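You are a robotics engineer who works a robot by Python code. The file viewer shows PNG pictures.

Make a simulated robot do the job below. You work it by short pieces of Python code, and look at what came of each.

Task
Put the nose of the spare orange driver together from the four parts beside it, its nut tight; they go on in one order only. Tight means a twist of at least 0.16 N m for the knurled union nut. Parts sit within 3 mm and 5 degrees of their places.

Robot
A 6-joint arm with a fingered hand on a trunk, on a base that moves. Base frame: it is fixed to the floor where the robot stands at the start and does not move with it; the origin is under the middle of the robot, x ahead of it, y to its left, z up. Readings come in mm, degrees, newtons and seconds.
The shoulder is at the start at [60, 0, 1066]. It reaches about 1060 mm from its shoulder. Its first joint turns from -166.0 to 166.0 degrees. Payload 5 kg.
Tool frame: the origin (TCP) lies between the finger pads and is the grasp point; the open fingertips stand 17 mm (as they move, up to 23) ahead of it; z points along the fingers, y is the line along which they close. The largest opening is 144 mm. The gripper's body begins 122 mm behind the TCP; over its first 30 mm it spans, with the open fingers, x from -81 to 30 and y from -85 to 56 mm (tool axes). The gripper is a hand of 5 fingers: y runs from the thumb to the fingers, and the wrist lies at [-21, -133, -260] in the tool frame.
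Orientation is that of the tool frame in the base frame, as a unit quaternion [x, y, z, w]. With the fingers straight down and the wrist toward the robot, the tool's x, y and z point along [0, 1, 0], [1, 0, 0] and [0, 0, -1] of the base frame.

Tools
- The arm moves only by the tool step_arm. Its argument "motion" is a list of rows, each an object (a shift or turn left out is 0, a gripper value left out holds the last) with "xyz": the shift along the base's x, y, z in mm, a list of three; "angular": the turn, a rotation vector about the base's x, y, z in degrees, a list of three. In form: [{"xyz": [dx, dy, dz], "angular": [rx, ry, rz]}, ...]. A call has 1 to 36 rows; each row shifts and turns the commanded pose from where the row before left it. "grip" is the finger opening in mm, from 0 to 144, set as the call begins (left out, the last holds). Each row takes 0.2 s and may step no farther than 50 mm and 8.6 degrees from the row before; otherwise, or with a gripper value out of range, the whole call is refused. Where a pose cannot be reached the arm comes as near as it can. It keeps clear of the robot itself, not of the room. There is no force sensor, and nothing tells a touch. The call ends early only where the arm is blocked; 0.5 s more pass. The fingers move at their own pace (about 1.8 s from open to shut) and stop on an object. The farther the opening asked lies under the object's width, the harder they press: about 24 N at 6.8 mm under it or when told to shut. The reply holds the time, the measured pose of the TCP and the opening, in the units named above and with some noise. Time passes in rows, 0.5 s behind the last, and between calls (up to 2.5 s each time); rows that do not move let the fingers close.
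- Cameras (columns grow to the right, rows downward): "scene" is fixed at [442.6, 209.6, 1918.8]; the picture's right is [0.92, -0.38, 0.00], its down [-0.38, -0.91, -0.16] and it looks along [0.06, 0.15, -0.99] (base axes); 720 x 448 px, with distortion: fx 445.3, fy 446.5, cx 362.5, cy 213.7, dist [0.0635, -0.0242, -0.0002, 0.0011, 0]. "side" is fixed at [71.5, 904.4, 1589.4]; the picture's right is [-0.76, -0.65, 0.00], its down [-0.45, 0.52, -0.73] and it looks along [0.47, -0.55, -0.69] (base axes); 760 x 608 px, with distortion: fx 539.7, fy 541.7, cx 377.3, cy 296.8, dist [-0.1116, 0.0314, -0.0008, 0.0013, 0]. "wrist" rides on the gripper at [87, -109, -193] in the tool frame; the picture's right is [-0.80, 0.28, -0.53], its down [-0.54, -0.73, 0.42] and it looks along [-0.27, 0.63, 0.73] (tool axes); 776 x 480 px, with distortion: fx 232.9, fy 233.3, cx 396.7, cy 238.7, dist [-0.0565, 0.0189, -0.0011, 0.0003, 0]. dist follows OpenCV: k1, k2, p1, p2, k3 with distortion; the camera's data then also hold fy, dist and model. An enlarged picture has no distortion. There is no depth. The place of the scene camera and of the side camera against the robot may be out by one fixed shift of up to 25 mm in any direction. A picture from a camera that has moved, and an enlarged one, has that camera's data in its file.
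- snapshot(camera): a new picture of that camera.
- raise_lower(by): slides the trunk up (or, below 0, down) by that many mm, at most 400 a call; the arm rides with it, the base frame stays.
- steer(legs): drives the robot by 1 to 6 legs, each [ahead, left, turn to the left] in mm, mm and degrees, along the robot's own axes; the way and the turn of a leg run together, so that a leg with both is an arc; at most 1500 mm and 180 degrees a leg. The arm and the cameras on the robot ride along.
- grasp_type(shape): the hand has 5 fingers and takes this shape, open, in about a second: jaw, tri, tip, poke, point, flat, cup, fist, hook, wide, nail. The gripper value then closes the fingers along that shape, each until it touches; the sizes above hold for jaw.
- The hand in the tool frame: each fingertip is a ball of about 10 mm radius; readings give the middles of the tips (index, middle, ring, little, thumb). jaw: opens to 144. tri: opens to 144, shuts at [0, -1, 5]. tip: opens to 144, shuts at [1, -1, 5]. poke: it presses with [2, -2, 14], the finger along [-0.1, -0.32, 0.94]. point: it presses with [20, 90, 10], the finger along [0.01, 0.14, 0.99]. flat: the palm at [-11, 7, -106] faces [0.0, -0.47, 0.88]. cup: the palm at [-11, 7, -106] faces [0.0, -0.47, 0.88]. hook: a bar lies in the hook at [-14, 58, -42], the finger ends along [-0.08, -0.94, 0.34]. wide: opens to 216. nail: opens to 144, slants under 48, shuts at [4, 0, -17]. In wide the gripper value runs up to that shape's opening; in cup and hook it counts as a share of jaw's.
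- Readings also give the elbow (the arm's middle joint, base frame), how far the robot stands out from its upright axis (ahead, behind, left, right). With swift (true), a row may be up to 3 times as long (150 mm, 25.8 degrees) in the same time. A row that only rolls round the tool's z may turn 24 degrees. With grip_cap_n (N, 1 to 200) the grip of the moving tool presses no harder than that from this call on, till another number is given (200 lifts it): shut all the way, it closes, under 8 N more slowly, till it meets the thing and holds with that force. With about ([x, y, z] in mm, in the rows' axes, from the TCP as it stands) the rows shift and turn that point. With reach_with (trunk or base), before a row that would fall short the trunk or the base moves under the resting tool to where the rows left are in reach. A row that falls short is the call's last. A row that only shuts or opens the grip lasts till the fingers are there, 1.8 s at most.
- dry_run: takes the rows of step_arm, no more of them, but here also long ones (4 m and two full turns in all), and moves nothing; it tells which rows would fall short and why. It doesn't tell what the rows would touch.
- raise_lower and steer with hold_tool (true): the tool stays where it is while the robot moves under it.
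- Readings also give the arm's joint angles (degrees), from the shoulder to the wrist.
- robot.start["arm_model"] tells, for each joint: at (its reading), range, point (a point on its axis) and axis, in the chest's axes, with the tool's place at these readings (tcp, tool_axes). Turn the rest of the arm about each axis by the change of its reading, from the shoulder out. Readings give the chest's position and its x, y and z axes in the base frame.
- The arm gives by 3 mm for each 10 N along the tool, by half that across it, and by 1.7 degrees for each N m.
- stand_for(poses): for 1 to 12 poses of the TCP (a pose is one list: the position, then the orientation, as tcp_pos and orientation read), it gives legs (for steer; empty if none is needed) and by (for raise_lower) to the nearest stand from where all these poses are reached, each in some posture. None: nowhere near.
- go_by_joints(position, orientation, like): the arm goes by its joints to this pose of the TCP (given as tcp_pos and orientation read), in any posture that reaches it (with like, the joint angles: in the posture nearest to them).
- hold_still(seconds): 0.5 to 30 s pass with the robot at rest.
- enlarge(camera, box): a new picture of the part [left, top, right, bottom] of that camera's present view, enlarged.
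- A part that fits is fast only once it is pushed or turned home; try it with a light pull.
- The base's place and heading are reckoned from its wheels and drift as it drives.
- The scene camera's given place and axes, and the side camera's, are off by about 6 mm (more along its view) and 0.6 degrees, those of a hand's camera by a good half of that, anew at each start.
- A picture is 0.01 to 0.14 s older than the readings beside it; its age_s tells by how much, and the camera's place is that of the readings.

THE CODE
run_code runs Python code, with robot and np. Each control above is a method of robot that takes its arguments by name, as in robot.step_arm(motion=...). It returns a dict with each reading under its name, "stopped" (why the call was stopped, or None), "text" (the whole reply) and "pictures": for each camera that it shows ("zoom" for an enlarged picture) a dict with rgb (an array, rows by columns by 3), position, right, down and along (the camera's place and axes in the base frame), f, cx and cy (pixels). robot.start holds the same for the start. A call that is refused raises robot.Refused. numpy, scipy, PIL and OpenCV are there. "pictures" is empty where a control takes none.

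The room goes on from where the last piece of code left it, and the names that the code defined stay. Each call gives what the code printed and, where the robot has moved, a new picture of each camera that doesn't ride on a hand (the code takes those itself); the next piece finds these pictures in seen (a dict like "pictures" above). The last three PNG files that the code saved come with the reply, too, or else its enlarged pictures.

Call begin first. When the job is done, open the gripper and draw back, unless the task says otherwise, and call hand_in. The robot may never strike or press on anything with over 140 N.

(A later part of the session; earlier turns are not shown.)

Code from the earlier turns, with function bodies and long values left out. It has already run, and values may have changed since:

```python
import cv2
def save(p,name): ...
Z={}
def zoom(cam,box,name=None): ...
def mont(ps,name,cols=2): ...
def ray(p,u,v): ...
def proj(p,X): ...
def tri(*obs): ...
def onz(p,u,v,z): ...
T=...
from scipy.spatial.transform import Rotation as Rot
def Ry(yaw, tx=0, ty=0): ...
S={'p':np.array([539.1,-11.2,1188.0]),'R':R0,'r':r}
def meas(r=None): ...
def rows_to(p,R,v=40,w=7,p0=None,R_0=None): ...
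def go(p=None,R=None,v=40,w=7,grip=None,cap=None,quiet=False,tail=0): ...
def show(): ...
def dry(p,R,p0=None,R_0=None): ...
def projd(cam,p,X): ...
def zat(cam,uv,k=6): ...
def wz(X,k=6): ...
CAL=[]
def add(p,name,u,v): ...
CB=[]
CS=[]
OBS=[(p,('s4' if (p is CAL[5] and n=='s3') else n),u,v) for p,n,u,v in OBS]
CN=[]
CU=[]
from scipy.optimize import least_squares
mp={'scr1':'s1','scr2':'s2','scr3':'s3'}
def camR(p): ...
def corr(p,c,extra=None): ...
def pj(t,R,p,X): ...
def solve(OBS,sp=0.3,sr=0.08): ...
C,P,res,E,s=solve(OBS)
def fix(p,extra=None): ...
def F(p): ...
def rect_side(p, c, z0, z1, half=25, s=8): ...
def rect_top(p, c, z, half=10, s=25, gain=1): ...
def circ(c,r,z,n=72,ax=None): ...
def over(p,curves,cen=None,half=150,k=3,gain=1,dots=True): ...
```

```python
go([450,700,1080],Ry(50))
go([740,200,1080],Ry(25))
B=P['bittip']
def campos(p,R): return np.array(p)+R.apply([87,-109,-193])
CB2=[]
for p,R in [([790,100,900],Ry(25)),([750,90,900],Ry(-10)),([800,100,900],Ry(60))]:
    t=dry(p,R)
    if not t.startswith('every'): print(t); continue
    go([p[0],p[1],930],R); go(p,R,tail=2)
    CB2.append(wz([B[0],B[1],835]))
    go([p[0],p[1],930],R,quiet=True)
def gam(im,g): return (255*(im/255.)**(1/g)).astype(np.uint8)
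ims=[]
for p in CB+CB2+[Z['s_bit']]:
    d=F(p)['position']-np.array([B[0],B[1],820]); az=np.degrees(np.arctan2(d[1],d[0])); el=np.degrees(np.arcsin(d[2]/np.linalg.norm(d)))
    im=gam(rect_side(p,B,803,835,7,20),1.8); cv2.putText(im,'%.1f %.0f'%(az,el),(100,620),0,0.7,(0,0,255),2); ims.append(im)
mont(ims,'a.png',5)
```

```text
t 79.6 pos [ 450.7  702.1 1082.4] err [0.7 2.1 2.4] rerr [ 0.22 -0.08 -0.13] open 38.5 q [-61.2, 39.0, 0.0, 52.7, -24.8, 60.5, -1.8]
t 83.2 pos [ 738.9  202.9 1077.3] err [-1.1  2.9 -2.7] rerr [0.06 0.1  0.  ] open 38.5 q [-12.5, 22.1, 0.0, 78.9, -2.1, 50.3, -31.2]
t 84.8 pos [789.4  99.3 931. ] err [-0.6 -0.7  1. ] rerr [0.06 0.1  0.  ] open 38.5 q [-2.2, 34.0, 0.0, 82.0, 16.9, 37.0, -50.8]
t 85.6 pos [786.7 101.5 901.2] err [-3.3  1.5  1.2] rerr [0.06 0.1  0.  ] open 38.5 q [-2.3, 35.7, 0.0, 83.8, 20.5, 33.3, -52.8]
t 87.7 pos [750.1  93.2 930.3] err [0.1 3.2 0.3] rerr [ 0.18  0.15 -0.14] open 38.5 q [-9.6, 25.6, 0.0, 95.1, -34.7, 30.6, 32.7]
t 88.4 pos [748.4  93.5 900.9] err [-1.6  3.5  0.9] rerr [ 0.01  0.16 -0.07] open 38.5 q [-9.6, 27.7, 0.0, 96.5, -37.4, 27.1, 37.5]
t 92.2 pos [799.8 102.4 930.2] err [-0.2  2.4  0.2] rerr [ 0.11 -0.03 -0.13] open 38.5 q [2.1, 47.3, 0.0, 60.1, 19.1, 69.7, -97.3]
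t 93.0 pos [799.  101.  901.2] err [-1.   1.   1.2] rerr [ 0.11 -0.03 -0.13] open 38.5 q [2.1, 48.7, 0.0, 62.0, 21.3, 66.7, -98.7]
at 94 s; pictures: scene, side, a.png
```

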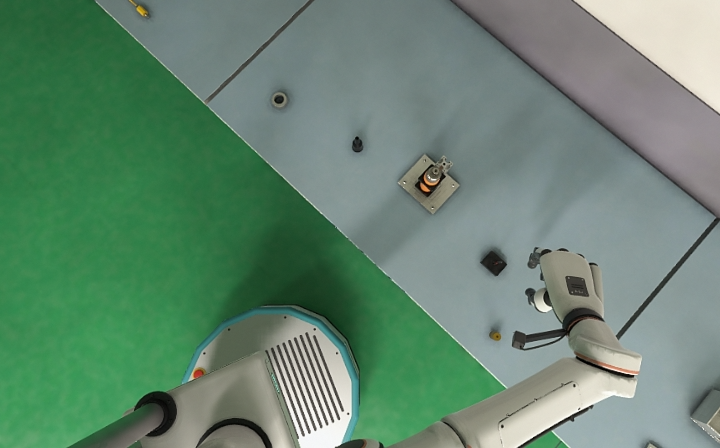

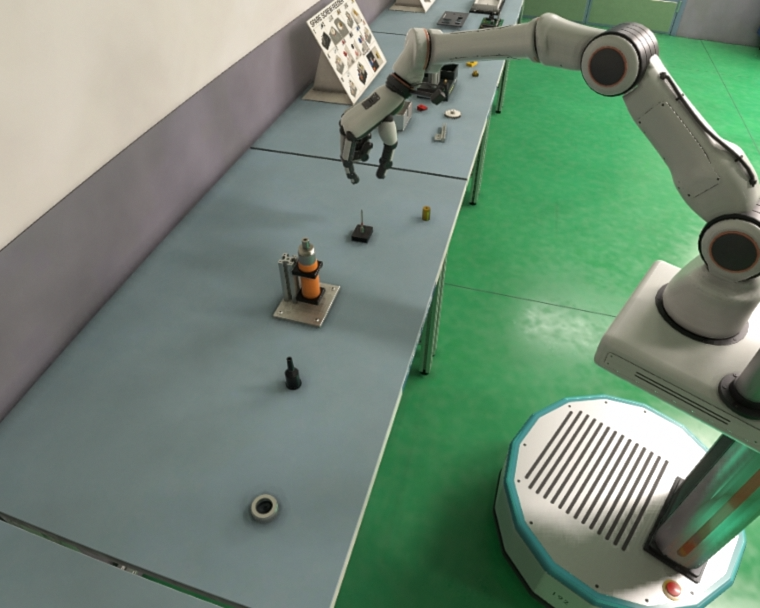

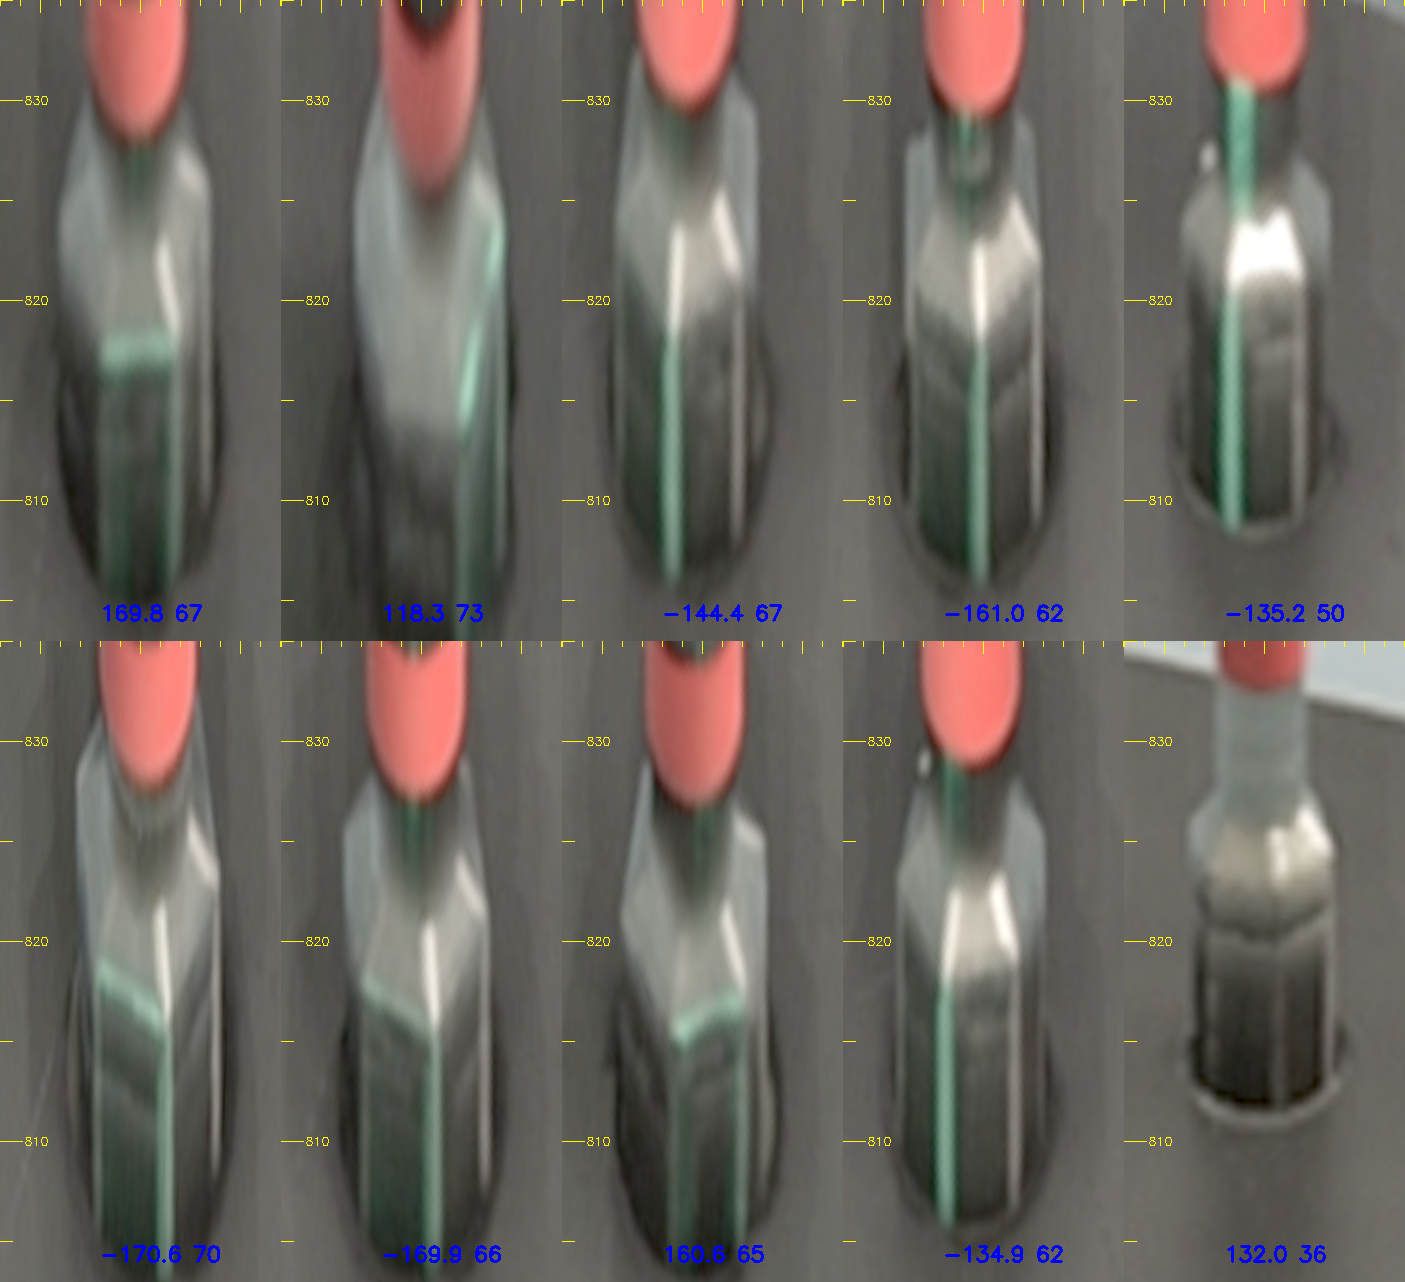

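```python
def fine(p,R,tol=0.25,rtol=0.12,n=6,g=0.8,axes=(1,1,1),verbose=False):
    p=np.array(p,float)
    for i in range(n):
        mp,mR=meas(); e=(p-mp)*np.array(axes); re=(R*mR.inv()).as_rotvec(degrees=True)
        if verbose: print('  e',e,re)
        if np.abs(e).max()<tol and np.abs(re).max()<rtol: break
        go(S['p']+g*e,Rot.from_rotvec(g*re,degrees=True)*S['R'],quiet=True,tail=1)
    mp,mR=meas(); print('fine',i,'pos',mp,'e',p-mp,(R*mR.inv()).as_rotvec(degrees=True),'cmd-off',S['p']-mp,'open',S['r']['opening'])
SIDE=robot.start['pictures']['side']; SIDE['cam']='side'; SCN=robot.start['pictures']['scene']; SCN['cam']='scene'
def sz(X,k=6): return fix(zat('side',projd('side',fix(SIDE),X),k))
def tz(X,k=6): return fix(zat('scene',projd('scene',fix(SCN),X),k))
def wzf(X,k=6):
    w=robot.snapshot(camera='wrist')['pictures']['wrist']; w['cam']='wrist'
    return fix(zat('wrist',projd('wrist',fix(w),X),k))
def tips():
    mp,mR=meas(); return mp+mR.apply(np.array(S['r']['fingertips']))
Rb=Ry(60)
PIN=np.array([1,-0.7,5])
pb=np.array([B[0],B[1],850])-Rb.apply(PIN)
go([800,100,930],Rb,quiet=True)
go(pb+[0,0,60],Rb,grip=24,tail=2)
fine(pb+[0,0,60],Rb,verbose=True)
go(S['p']+[0,0,-60],v=15)
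fine(pb,Rb,verbose=True)
print(S['r']['fingertips'])
a=sz([B[0],B[1],850]);b=wzf([B[0],B[1],850])
mont([a,b],'a.png')
```

```text
t 94.9 pos [775.7 155.8 915.9] err [0.46 1.58 0.9 ] rerr [ 0.11 -0.03 -0.13] open 22.5 q [-2.5, 43.2, 0.0, 68.9, 22.8, 61.9, -94.4]
  e [-0.46 -1.58 -0.9 ] [-0.11  0.03  0.13]
  e [ 1.34 -0.88  0.  ] [-0.11  0.03  0.13]
  e [-1.06 -0.78 -0.4 ] [-0.11  0.03  0.13]
  e [ 1.14  1.02 -0.3 ] [ 0.19 -0.17  0.02]
  e [0.14 1.52 0.6 ] [ 0.19 -0.17 -0.2 ]
  e [ 0.54 -1.58 -1.1 ] [-0.25 -0.05  0.02]
fine 5 pos [775.6 154.3 914. ] e [-0.36 -0.08  1.  ] [ 0.09  0.33 -0.09] cmd-off [ 0.97 -1.88 -0.68] open 23.4
t 99.4 pos [775.8 156.3 854.1] err [-0.77  3.88  0.78] rerr [ 0.07 -0.09 -0.08] open 23.4 q [-2.5, 47.1, 0.0, 71.5, 28.2, 56.0, -98.5]
  e [-0.56 -2.08  0.9 ] [ 0.09  0.33 -0.09]
  e [ 1.14  1.12 -0.9 ] [-0.03 -0.11 -0.2 ]
  e [-0.16  0.12 -0.2 ] [ 0.11 -0.03  0.27]
  e [0.64 0.62 0.8 ] [ 0.11 -0.03  0.27]
  e [-1.46 -0.08 -0.9 ] [ 0.    0.   -0.34]
  e [ 1.94 -0.08  1.8 ] [ 0.05 -0.25  0.27]
fine 5 pos [776.9 155.1 855.2] e [-1.66 -0.88 -0.2 ] [-0.08  0.14 -0.09] cmd-off [ 0.92 -2.97 -0.68] open 23.4
[[1.1, 22.5, 6.5], [-12.2, -5.5, -66.3], [-34.7, -9.4, -77.7], [-52.4, -11.8, -86.8], [-0.2, -22.5, 4.3]]
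at 103 s; pictures: scene, side, a.png
```

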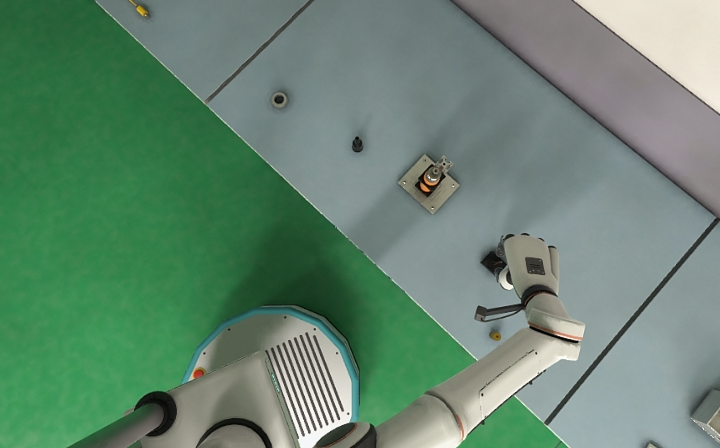

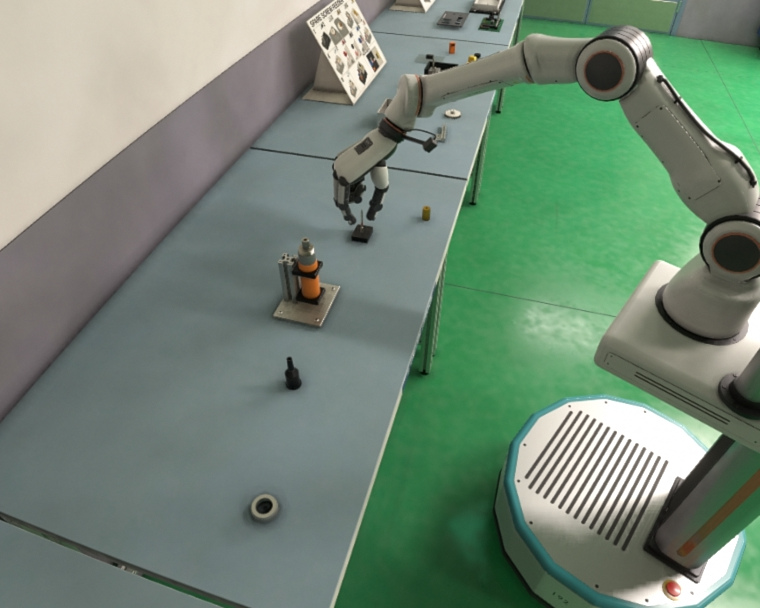

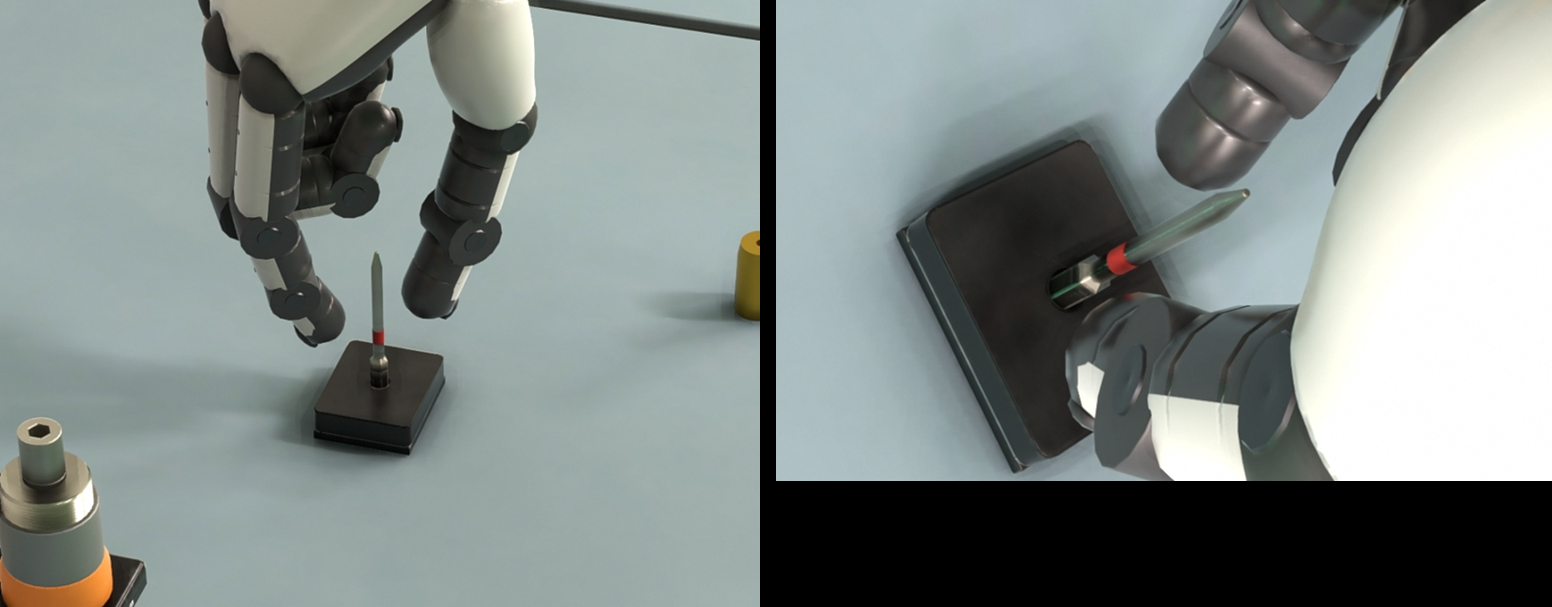

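```python
L=[]
for p in CAL+CB+CN+CB2:
    mp,mR=meas(p['r'])
    Rc=Rot.from_matrix(camR(p))
    L.append(np.r_[mR.inv().apply(p['position']-mp),(mR.inv()*Rc).as_rotvec(degrees=True)])
L=np.array(L); print(L.mean(0),L.std(0)); print(L[:8])
for i in range(4):
    w=robot.snapshot(camera='wrist'); print(w['pictures']['wrist']['position'],w.keys())
for i in range(4):
    r=robot.hold_still(seconds=0.5); w=robot.snapshot(camera='wrist'); print(r['tcp_pos'],r['orientation'],r['joint angles'],w['pictures']['wrist']['position'])
```

```text
[  86.76 -109.54 -191.62  -35.02   45.89  142.22] [0.67 0.87 0.6  0.11 0.09 0.09]
[[  86.69 -107.82 -191.58  -35.12   45.78  142.25]
 [  85.71 -110.36 -191.62  -34.98   45.99  142.27]
 [  87.13 -108.05 -191.58  -35.     45.93  142.05]
 [  87.99 -110.02 -191.35  -35.1    45.88  142.19]
 [  85.73 -109.32 -191.29  -34.93   45.95  142.11]
 [  86.19 -109.33 -192.47  -34.88   45.7   142.4 ]
 [  85.73 -110.48 -191.24  -34.91   45.98  142.09]
 [  87.03 -109.95 -191.69  -35.13   46.01  142.13]]
[ 646.1  101.1 1046.5] dict_keys(['stopped', 'text', 'taken', 'pictures'])
[ 646.1  101.1 1046.5] dict_keys(['stopped', 'text', 'taken', 'pictures'])
[ 646.1  101.1 1046.5] dict_keys(['stopped', 'text', 'taken', 'pictures'])
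[ 646.1  101.1 1046.5] dict_keys(['stopped', 'text', 'taken', 'pictures'])
[776.8, 155.2, 855.1] [0.258, 0.966, 0.001, 0.001] [-2.3, 47.3, 0.0, 71.0, 27.9, 56.5, -98.5] [ 645.9  101.2 1046.4]
[776.7, 155.2, 855.1] [0.258, 0.966, 0.001, 0.001] [-2.3, 47.3, 0.0, 71.0, 27.9, 56.5, -98.5] [ 645.9  101.2 1046.4]
[776.7, 155.2, 855.1] [0.258, 0.966, 0.001, 0.001] [-2.3, 47.3, 0.0, 71.0, 27.9, 56.5, -98.5] [ 645.9  101.2 1046.4]
[776.7, 155.1, 855.1] [0.258, 0.966, 0.001, 0.001] [-2.3, 47.3, 0.0, 71.0, 27.9, 56.5, -98.5] [ 645.9  101.2 1046.4]
at 105 s; pictures: scene, side
```

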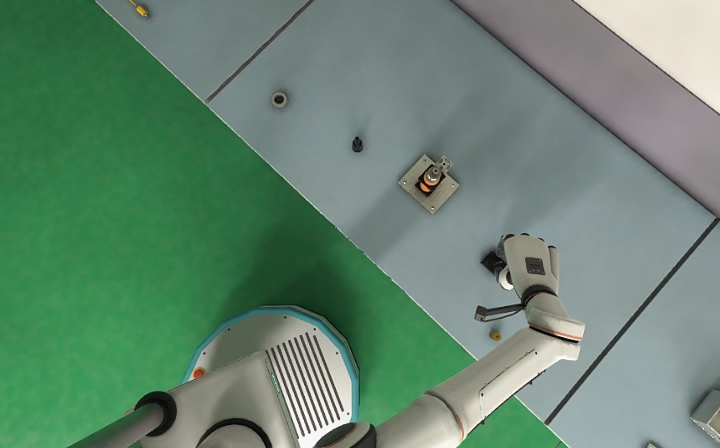

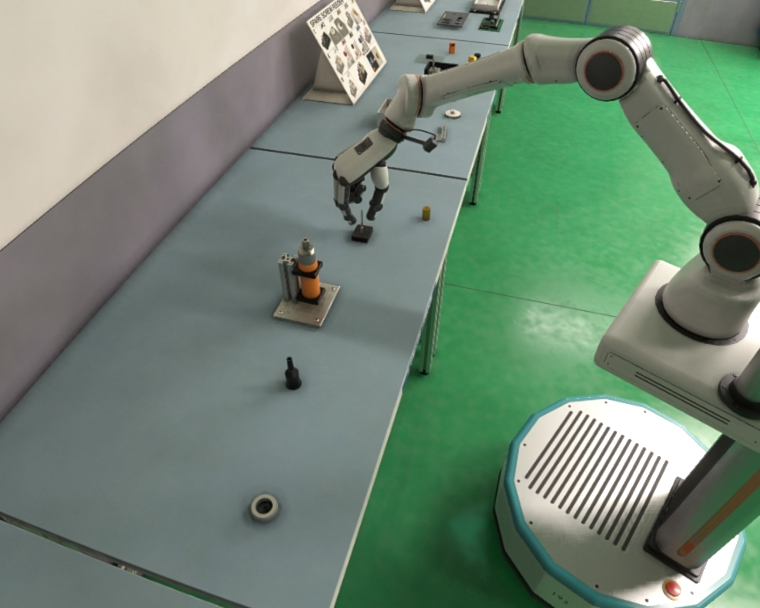

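```python
LOG=[(p['r'],p) for p in CAL+CB+CN+CB2]
def refit():
    global OFFt,OFFR
    OFFR=Rot.from_matrix([ (meas(r)[1].inv().as_matrix()@camR(p)) for r,p in LOG]).mean()
    OFFt=np.mean([(Rot.from_matrix(camR(p))*OFFR.inv()).inv().apply(p['position']-meas(r)[0]) for r,p in LOG],0)
refit(); print(OFFt)
def toolpose(p):
    R=Rot.from_matrix(camR(p))*OFFR.inv(); return np.array(p['position'])-R.apply(OFFt),R
def measc(log=True):
    w=robot.snapshot(camera='wrist')['pictures']['wrist']; w['cam']='wrist'; S['w']=w
    if log: LOG.append((S['r'],{k:v for k,v in w.items() if k!='rgb'}))
    return toolpose(w)
def st(tag=''):
    mp,mR=measc(); print(tag,'true',mp,'-cmd',mp-S['p'],(mR*S['R'].inv()).as_rotvec(degrees=True),'read-true',meas()[0]-mp,'open',S['r']['opening']); return mp,mR
st()
for d in [[1,0,0],[1,0,0],[-1,0,0],[-1,0,0],[-1,0,0],[0,1,0],[0,1,0],[0,-1,0],[0,-1,0],[0,0,1],[0,0,1],[0,0,-1],[0,0,-1]]:
    go(S['p']+d,quiet=True,tail=1); st(str(d))
```

```text
[  86.76 -109.54 -191.62]
 true [776.04 153.25 855.09] -cmd [-1.78  1.12  0.57] [-0.02  0.21 -0.18] read-true [0.86 1.85 0.11] open 23.4
[1, 0, 0] true [777.45 154.95 855.99] -cmd [-1.36  2.82  1.47] [-0.09  0.14 -0.17] read-true [-0.05 -1.15 -1.29] open 23.4
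[1, 0, 0] true [778.4  153.43 856.35] -cmd [-1.42  1.3   1.83] [-0.09  0.2  -0.22] read-true [ 0.1   1.27 -0.45] open 23.4
[-1, 0, 0] true [775.54 155.04 855.35] -cmd [-3.28  2.91  0.83] [-0.12  0.19 -0.22] read-true [ 1.26 -0.24 -0.35] open 23.4
[-1, 0, 0] true [775.78 153.63 857.03] -cmd [-2.04  1.5   2.51] [-0.04  0.1  -0.25] read-true [ 0.82 -0.23 -0.63] open 23.4
[-1, 0, 0] true [774.02 155.07 856.29] -cmd [-2.8   2.94  1.77] [-0.05  0.16 -0.18] read-true [ 1.68 -0.37 -1.59] open 23.4
[0, 1, 0] true [774.91 154.73 855.05] -cmd [-1.91  1.6   0.53] [-0.1   0.24 -0.25] read-true [ 0.59 -0.43 -0.15] open 23.4
[0, 1, 0] true [775.24 156.01 854.87] -cmd [-1.58  1.88  0.35] [-0.1   0.19 -0.22] read-true [ 0.36 -0.31  0.23] open 23.4
[0, -1, 0] true [775.25 155.93 854.88] -cmd [-1.56  2.8   0.36] [-0.09  0.19 -0.22] read-true [ 0.35 -0.33  0.22] open 23.4
[0, -1, 0] true [774.62 153.3  855.02] -cmd [-2.19  1.17  0.5 ] [-0.12  0.16 -0.18] read-true [0.38 0.6  0.68] open 23.4
[0, 0, 1] true [776.31 152.79 857.24] -cmd [-0.51  0.66  1.72] [-0.1   0.11 -0.22] read-true [ 0.39  0.91 -1.44] open 23.4
[0, 0, 1] true [773.52 153.28 857.11] -cmd [-3.3   1.15  0.59] [-0.13  0.29 -0.23] read-true [2.38 0.72 0.39] open 23.4
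[0, 0, -1] true [774.19 154.16 856.74] -cmd [-2.63  2.03  1.22] [-0.12  0.15 -0.13] read-true [ 0.41 -1.26 -0.34] open 23.4
[0, 0, -1] true [776.03 152.32 855.31] -cmd [-0.79  0.19  0.79] [-0.13  0.2  -0.25] read-true [-1.03 -0.02  0.09] open 23.4
at 112 s; pictures: scene, side
```

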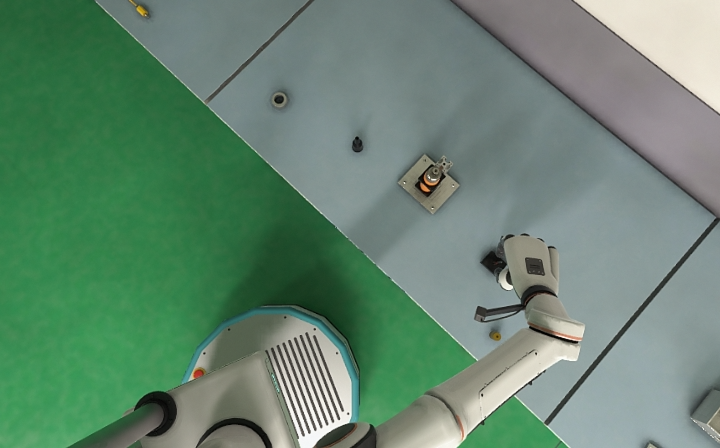

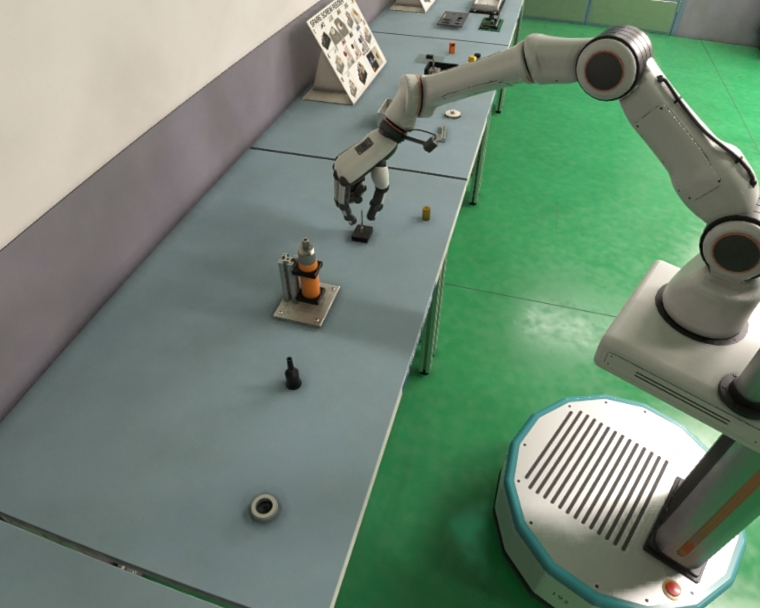

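```python
box=[300,240,429,320]
ref=None
def track(im,tmpl):
    m=cv2.matchTemplate(im,tmpl,cv2.TM_CCOEFF_NORMED); _,mx,_,(x,y)=cv2.minMaxLoc(m)
    def sub(a,b,c): return 0.5*(a-c)/(a-2*b+c)
    return np.array([x+sub(m[y,x-1],m[y,x],m[y,x+1]),y+sub(m[y-1,x],m[y,x],m[y+1,x])]),mx
for d in [[0,0,0],[1,0,0],[1,0,0],[-1,0,0],[-1,0,0],[-1,0,0],[0,1,0],[0,1,0],[0,-1,0],[0,-1,0],[0,0,1],[0,0,1],[0,0,-1],[0,0,-1]]:
    go(S['p']+d,quiet=True,tail=1)
    sp_,sR=measc(False)
    z=zoom('wrist',box); z['cam']='wrist'
    zp,zR=toolpose(z); q=fix(z); uv=proj(q,B)
    if ref is None:
        u0,v0=np.round(uv).astype(int); ref=z['rgb'][v0-12:v0+20,u0-25:u0+12].copy()
    t,mx=track(z['rgb'],ref); t=t+[25,12]
    print(d,'snap',sp_-S['p'],'zoom',zp-S['p'],'read',meas()[0]-S['p'],'px meas-pred',t-uv,round(mx,2))
```

```text
[0, 0, 0] snap [-0.81  0.2   0.85] zoom [-0.81  0.2   0.85] read [-1.82  0.07  0.98] px meas-pred [-0.28 -0.48] 1.0
[1, 0, 0] snap [-1.28  1.3   1.69] zoom [-1.28  1.3   1.69] read [-0.02  1.87  2.08] px meas-pred [-5.64 -3.25] 0.94
[1, 0, 0] snap [-2.29  0.86  0.55] zoom [-2.29  0.86  0.55] read [-0.52  0.97  0.78] px meas-pred [-8.15 -1.79] 0.91
[-1, 0, 0] snap [-1.91  2.32  0.51] zoom [-1.91  2.32  0.51] read [-0.72  1.97  1.08] px meas-pred [-11.79  -5.84] 0.89
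[-1, 0, 0] snap [-1.74  1.6   1.22] zoom [-1.74  1.6   1.22] read [-2.22  1.87  0.38] px meas-pred [-5.39 -4.1 ] 0.81
[-1, 0, 0] snap [-1.12  1.61  0.87] zoom [-1.12  1.61  0.87] read [-1.62  1.87  0.08] px meas-pred [-6.95 -4.03] 0.79
[0, 1, 0] snap [-1.49  2.4   0.75] zoom [-1.49  2.4   0.75] read [-0.92  2.17  0.78] px meas-pred [-53.13  44.04] 0.78
[0, 1, 0] snap [-1.5   1.31  0.65] zoom [-1.5   1.31  0.65] read [-0.92  1.07  0.68] px meas-pred [-53.33  44.78] 0.78
[0, -1, 0] snap [-1.5   2.32  0.65] zoom [-1.5   2.32  0.65] read [-0.92  2.07  0.78] px meas-pred [-53.4   44.69] 0.78
[0, -1, 0] snap [-3.38  1.15  0.49] zoom [-3.38  1.15  0.49] read [-0.52  1.07  0.08] px meas-pred [-14.61  -4.27] 0.81
[0, 0, 1] snap [-2.3   0.71  0.98] zoom [-2.3   0.71  0.98] read [-0.12  1.27  0.48] px meas-pred [-5.21 -2.49] 0.77
[0, 0, 1] snap [-2.87  0.94  0.18] zoom [-2.87  0.94  0.18] read [-1.52  1.27 -0.52] px meas-pred [-11.06  -5.09] 0.9
[0, 0, -1] snap [-2.82  1.03  1.41] zoom [-2.82  1.03  1.41] read [-1.52  1.37  0.68] px meas-pred [-10.21  -5.06] 0.86
[0, 0, -1] snap [-2.44 -0.13  1.88] zoom [-2.44 -0.13  1.88] read [-2.02  0.87  1.08] px meas-pred [-6.17 -1.51] 0.97
at 120 s; pictures: scene, side, 258_zoom.png, 261_zoom.png, 264_zoom.png
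```

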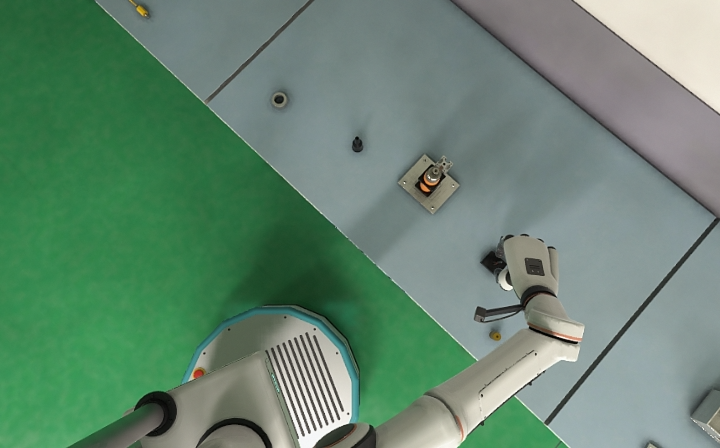

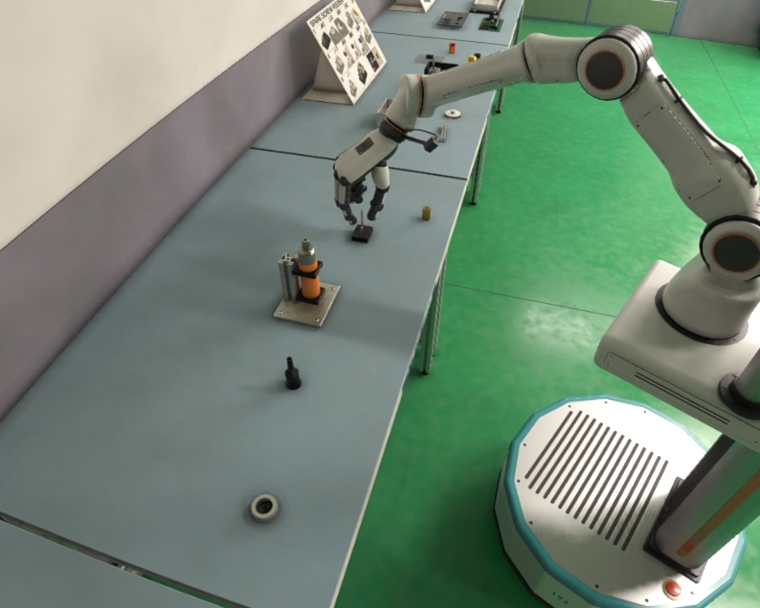

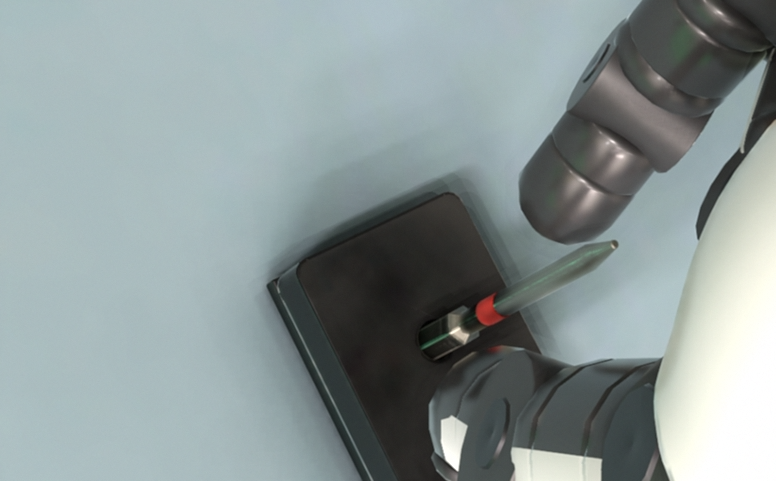

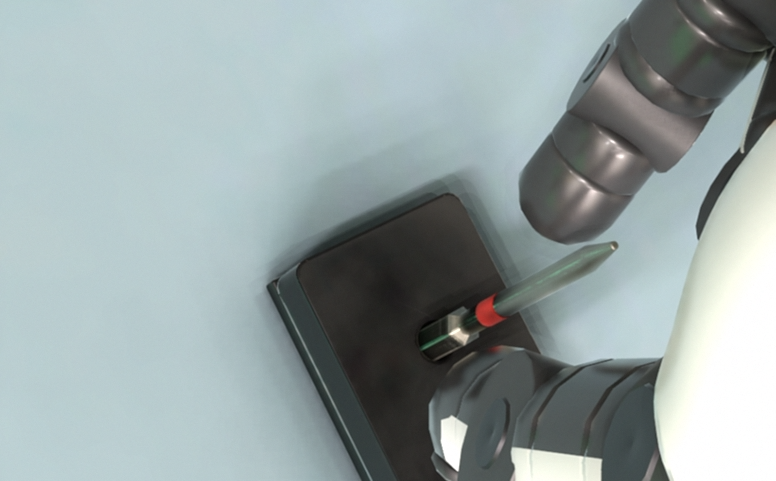

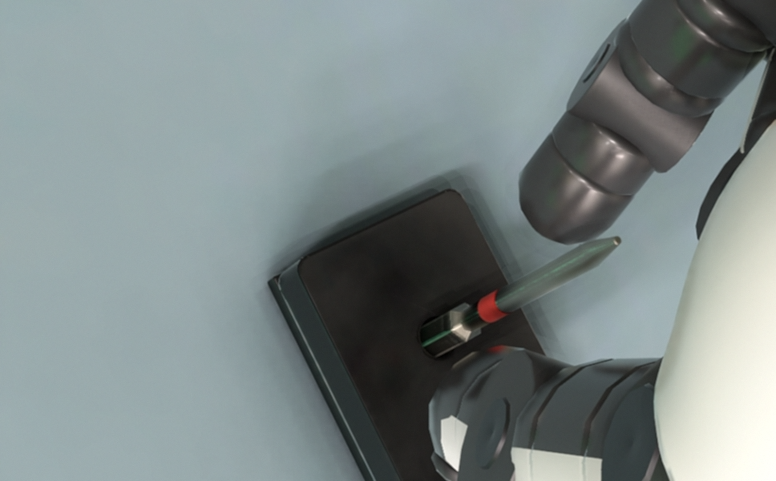

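```python
C,P,res,E,s=solve(OBS,0.55,0.04)
print(C);
for k,v in P.items(): print(k,v)
print('cost',2*s.cost,len(s.fun)-len(s.x)); print('res',np.sqrt((res**2).mean())); print(E.std(0))
B=P['bittip']; SK=P['socket']; refit(); print(OFFt,len(LOG))
def est():
    a,Ra=measc(); b,Rb_=meas(); return (a+b)/2,Ra
go(grip=12,tail=3)
mp,mR=est(); print(mp,S['r']['fingertips'], 'bit in tool',mR.inv().apply(np.array([B[0],B[1],850])-mp))
a=sz([B[0],B[1],850]);b=wzf([B[0],B[1],850])
def sph(p,c,r,n=48):
    d=np.array(c)-F(p)['position']; d/=np.linalg.norm(d); e1=np.cross(d,[0,0,1]); e1/=np.linalg.norm(e1); e2=np.cross(d,e1)
    t=np.linspace(0,2*np.pi,n); return c+r*(np.outer(np.cos(t),e1)+np.outer(np.sin(t),e2))
tp=mp+mR.apply(np.array(S['r']['fingertips']))
def vline(c,z0,z1,n=30): return np.c_[np.full(n,c[0]),np.full(n,c[1]),np.linspace(z0,z1,n)]
mont([over(p,[sph(p,tp[0],10),sph(p,tp[4],10),vline(B,814.5,B[2])],cen=[B[0],B[1],850],half=h,k=400/h) for p,h in ((a,100),(b,180))],'a.png')
```

```text
{'wrist': array([ 1.54,  0.59, -1.19,  0.29,  0.2 ,  0.18]), 'side': array([-19.57,   8.45,   4.39,  -0.08,   0.24,   0.01]), 'scene': array([ 10.47, -22.52,   3.92,  -0.25,  -0.29,   0.32])}
bittip [774.   154.16 874.79]
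nosetop [580.56 562.   869.72]
nuttop [440.45 755.54 814.17]
prof [737.99 412.13 910.84]
s1 [725.74 459.15 809.33]
s2 [654.59 427.45 809.35]
s3 [693.53 339.94 809.87]
s4 [764.61 371.48 809.94]
socket [699.9  395.29 967.07]
ytop [700.39  -0.06 831.77]
cost 52.156050652811246 116
res 0.3472933518190272
[0.3  0.31 0.26 0.01 0.02 0.01]
[  86.99 -109.6  -191.78] 35
t 121.5 pos [773.8 153.2 855.7] err [-2.02  1.07  1.18] rerr [-0.02  0.17 -0.21] open 11.3 q [-2.3, 47.0, 0.0, 71.5, 28.1, 56.4, -98.7]
[773.73 152.67 856.  ] [[2.1, 15.3, 5.7], [-11.7, -6.1, -67.9], [-34.7, -9.4, -77.7], [-52.8, -12.1, -88.1], [0.3, -17.8, 5.1]] bit in tool [0.52 1.43 6.  ]
at 122 s; pictures: scene, side, a.png
```

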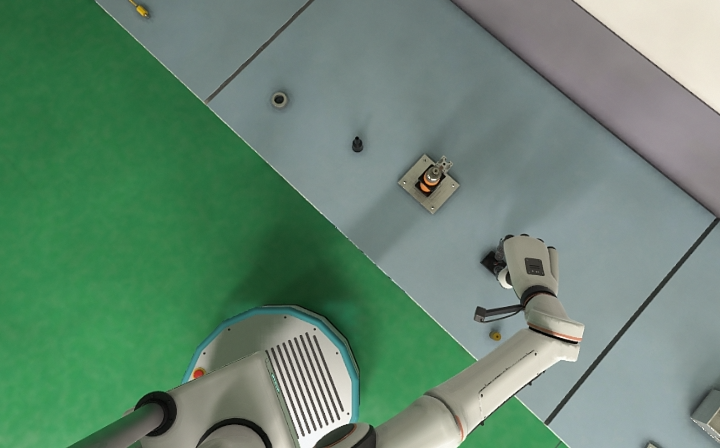

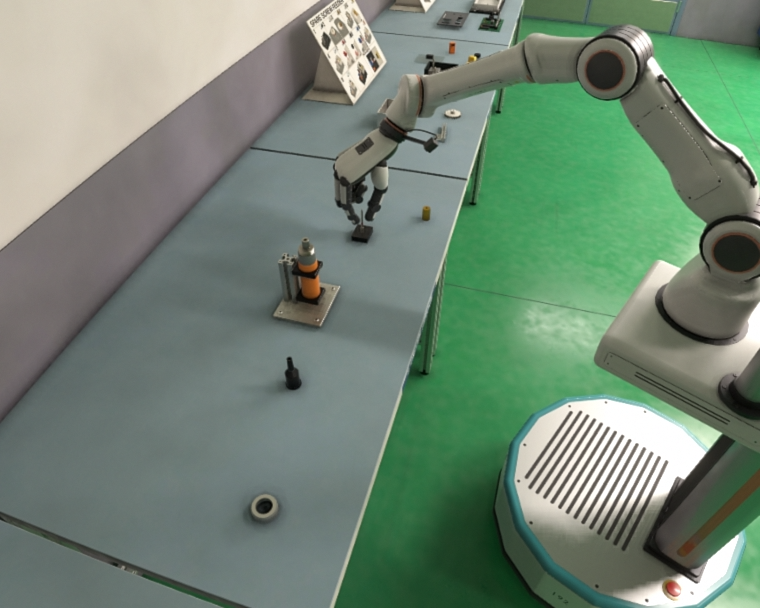

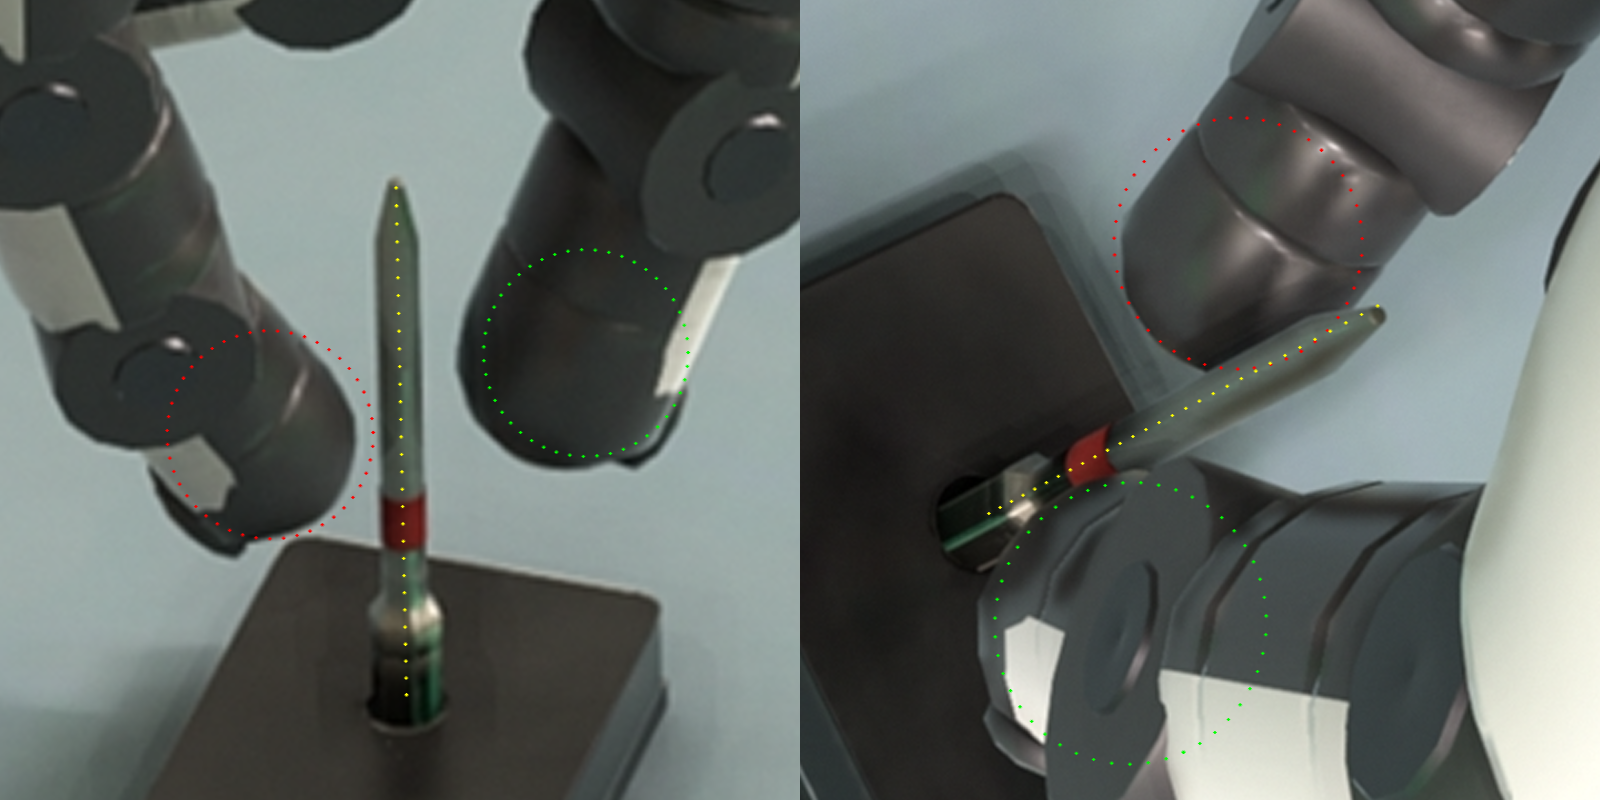

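```python
go(S['p']+[0.8,0.4,0],tail=1)
r=go(grip=0,cap=12,tail=8)
print(r['text'])
a=sz([B[0],B[1],850]);b=wzf([B[0],B[1],850])
mont([over(p,[vline(B,814.5,B[2])],cen=[B[0],B[1],850],half=h,k=400/h) for p,h in ((a,100),(b,180))],'a.png')
```

```text
t 122.0 pos [775.5 153.7 855.5] err [-1.12  1.17  0.98] rerr [-0.02  0.17 -0.21] open 11.4 q [-2.3, 47.2, 0.0, 71.2, 27.9, 56.5, -98.5]
t 124.2 pos [775.1 153.9 855.3] err [-1.52  1.37  0.78] rerr [-0.02  0.17 -0.21] open 0.0 q [-2.3, 47.1, 0.0, 71.4, 28.1, 56.4, -98.6]
clock: 124.2
tcp_pos: [775.1, 153.9, 855.3]
orientation: [0.258, 0.966, 0.001, 0.001]
opening: 0.0
shape: tip
fingertips: [[2.6, 9.0, 6.0], [-12.0, -2.5, -83.3], [-35.3, -7.5, -92.9], [-51.9, -7.2, -100.4], [0.0, -11.2, 4.7]]
joint angles: [-2.3, 47.1, 0.0, 71.4, 28.1, 56.4, -98.6]
elbow: [343.8, 10.0, 1279.2]
joints allow a turn about the tool's z of: [30.0, -40.0]
trunk travel left (down, up): [-475.0, 115.0]
robot x, y, heading: [1.8, -1.1, 0.1]
stands out: [868.0, 319.0, 319.0, 319.0]
chest position: [1.1, 0.8, 1065.0]
chest axes: [[1.0, 0.0, -0.0018], [0.0, 1.0, -0.0007], [0.0018, 0.0007, 1.0]]
at 124 s; pictures: scene, side, a.png
```

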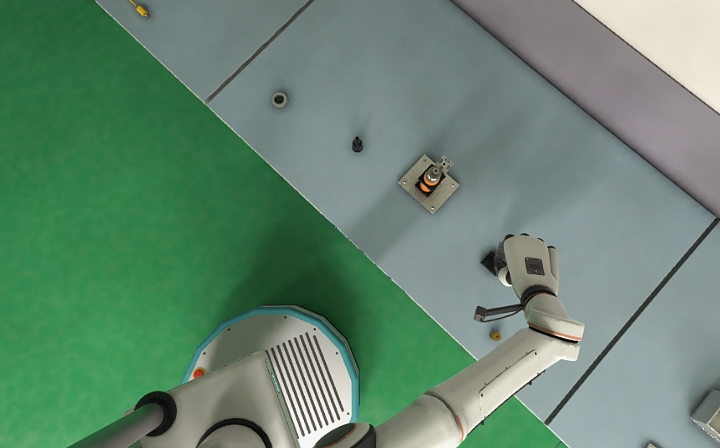

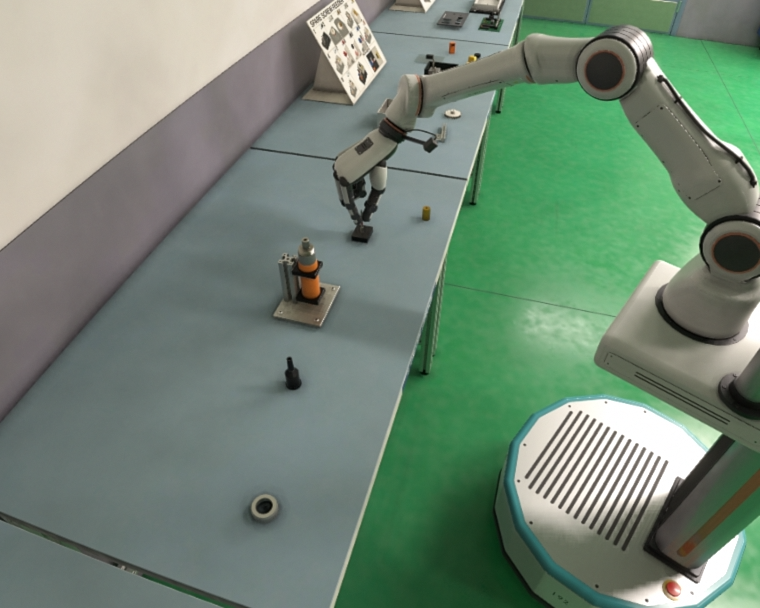

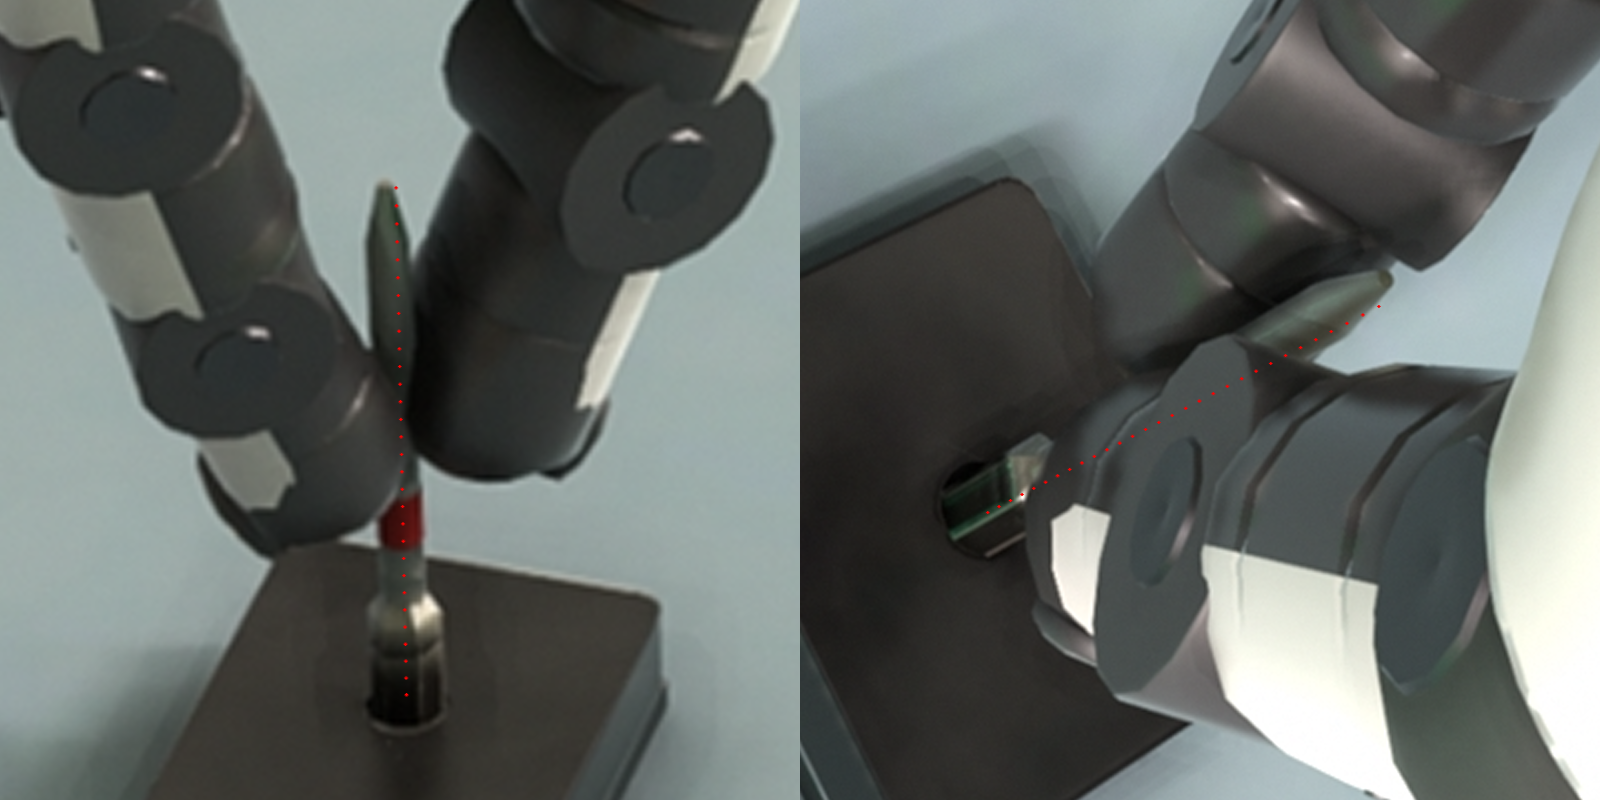

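```python
ims=[]
for dz in [6,14]:
    go(S['p']+[0,0,dz],v=2,tail=1)
    c=[B[0],B[1],S['p'][2]-15]
    a=sz(c);b=wzf(c)
    ims+=[over(p,[vline(B,814.5,B[2]+20)],cen=c,half=h,k=350/h) for p,h in ((a,120),(b,180))]
print(S['r']['fingertips'])
mont(ims,'a.png')
```

```text
t 125.1 pos [776.3 154.7 860.6] err [-0.32  2.17  0.08] rerr [-0.16  0.09 -0.21] open 0.0 q [-2.4, 46.8, 0.0, 71.2, 27.6, 56.8, -98.2]
t 126.8 pos [775.5 154.5 875.9] err [-1.12  1.97  1.38] rerr [-0.02  0.17 -0.21] open 0.0 q [-2.4, 45.7, 0.0, 70.8, 26.4, 58.1, -97.3]
[[2.6, 9.0, 6.0], [-12.0, -2.5, -83.3], [-36.6, -6.7, -92.6], [-51.9, -7.2, -100.4], [0.6, -11.3, 4.1]]
at 127 s; pictures: scene, side, a.png
```

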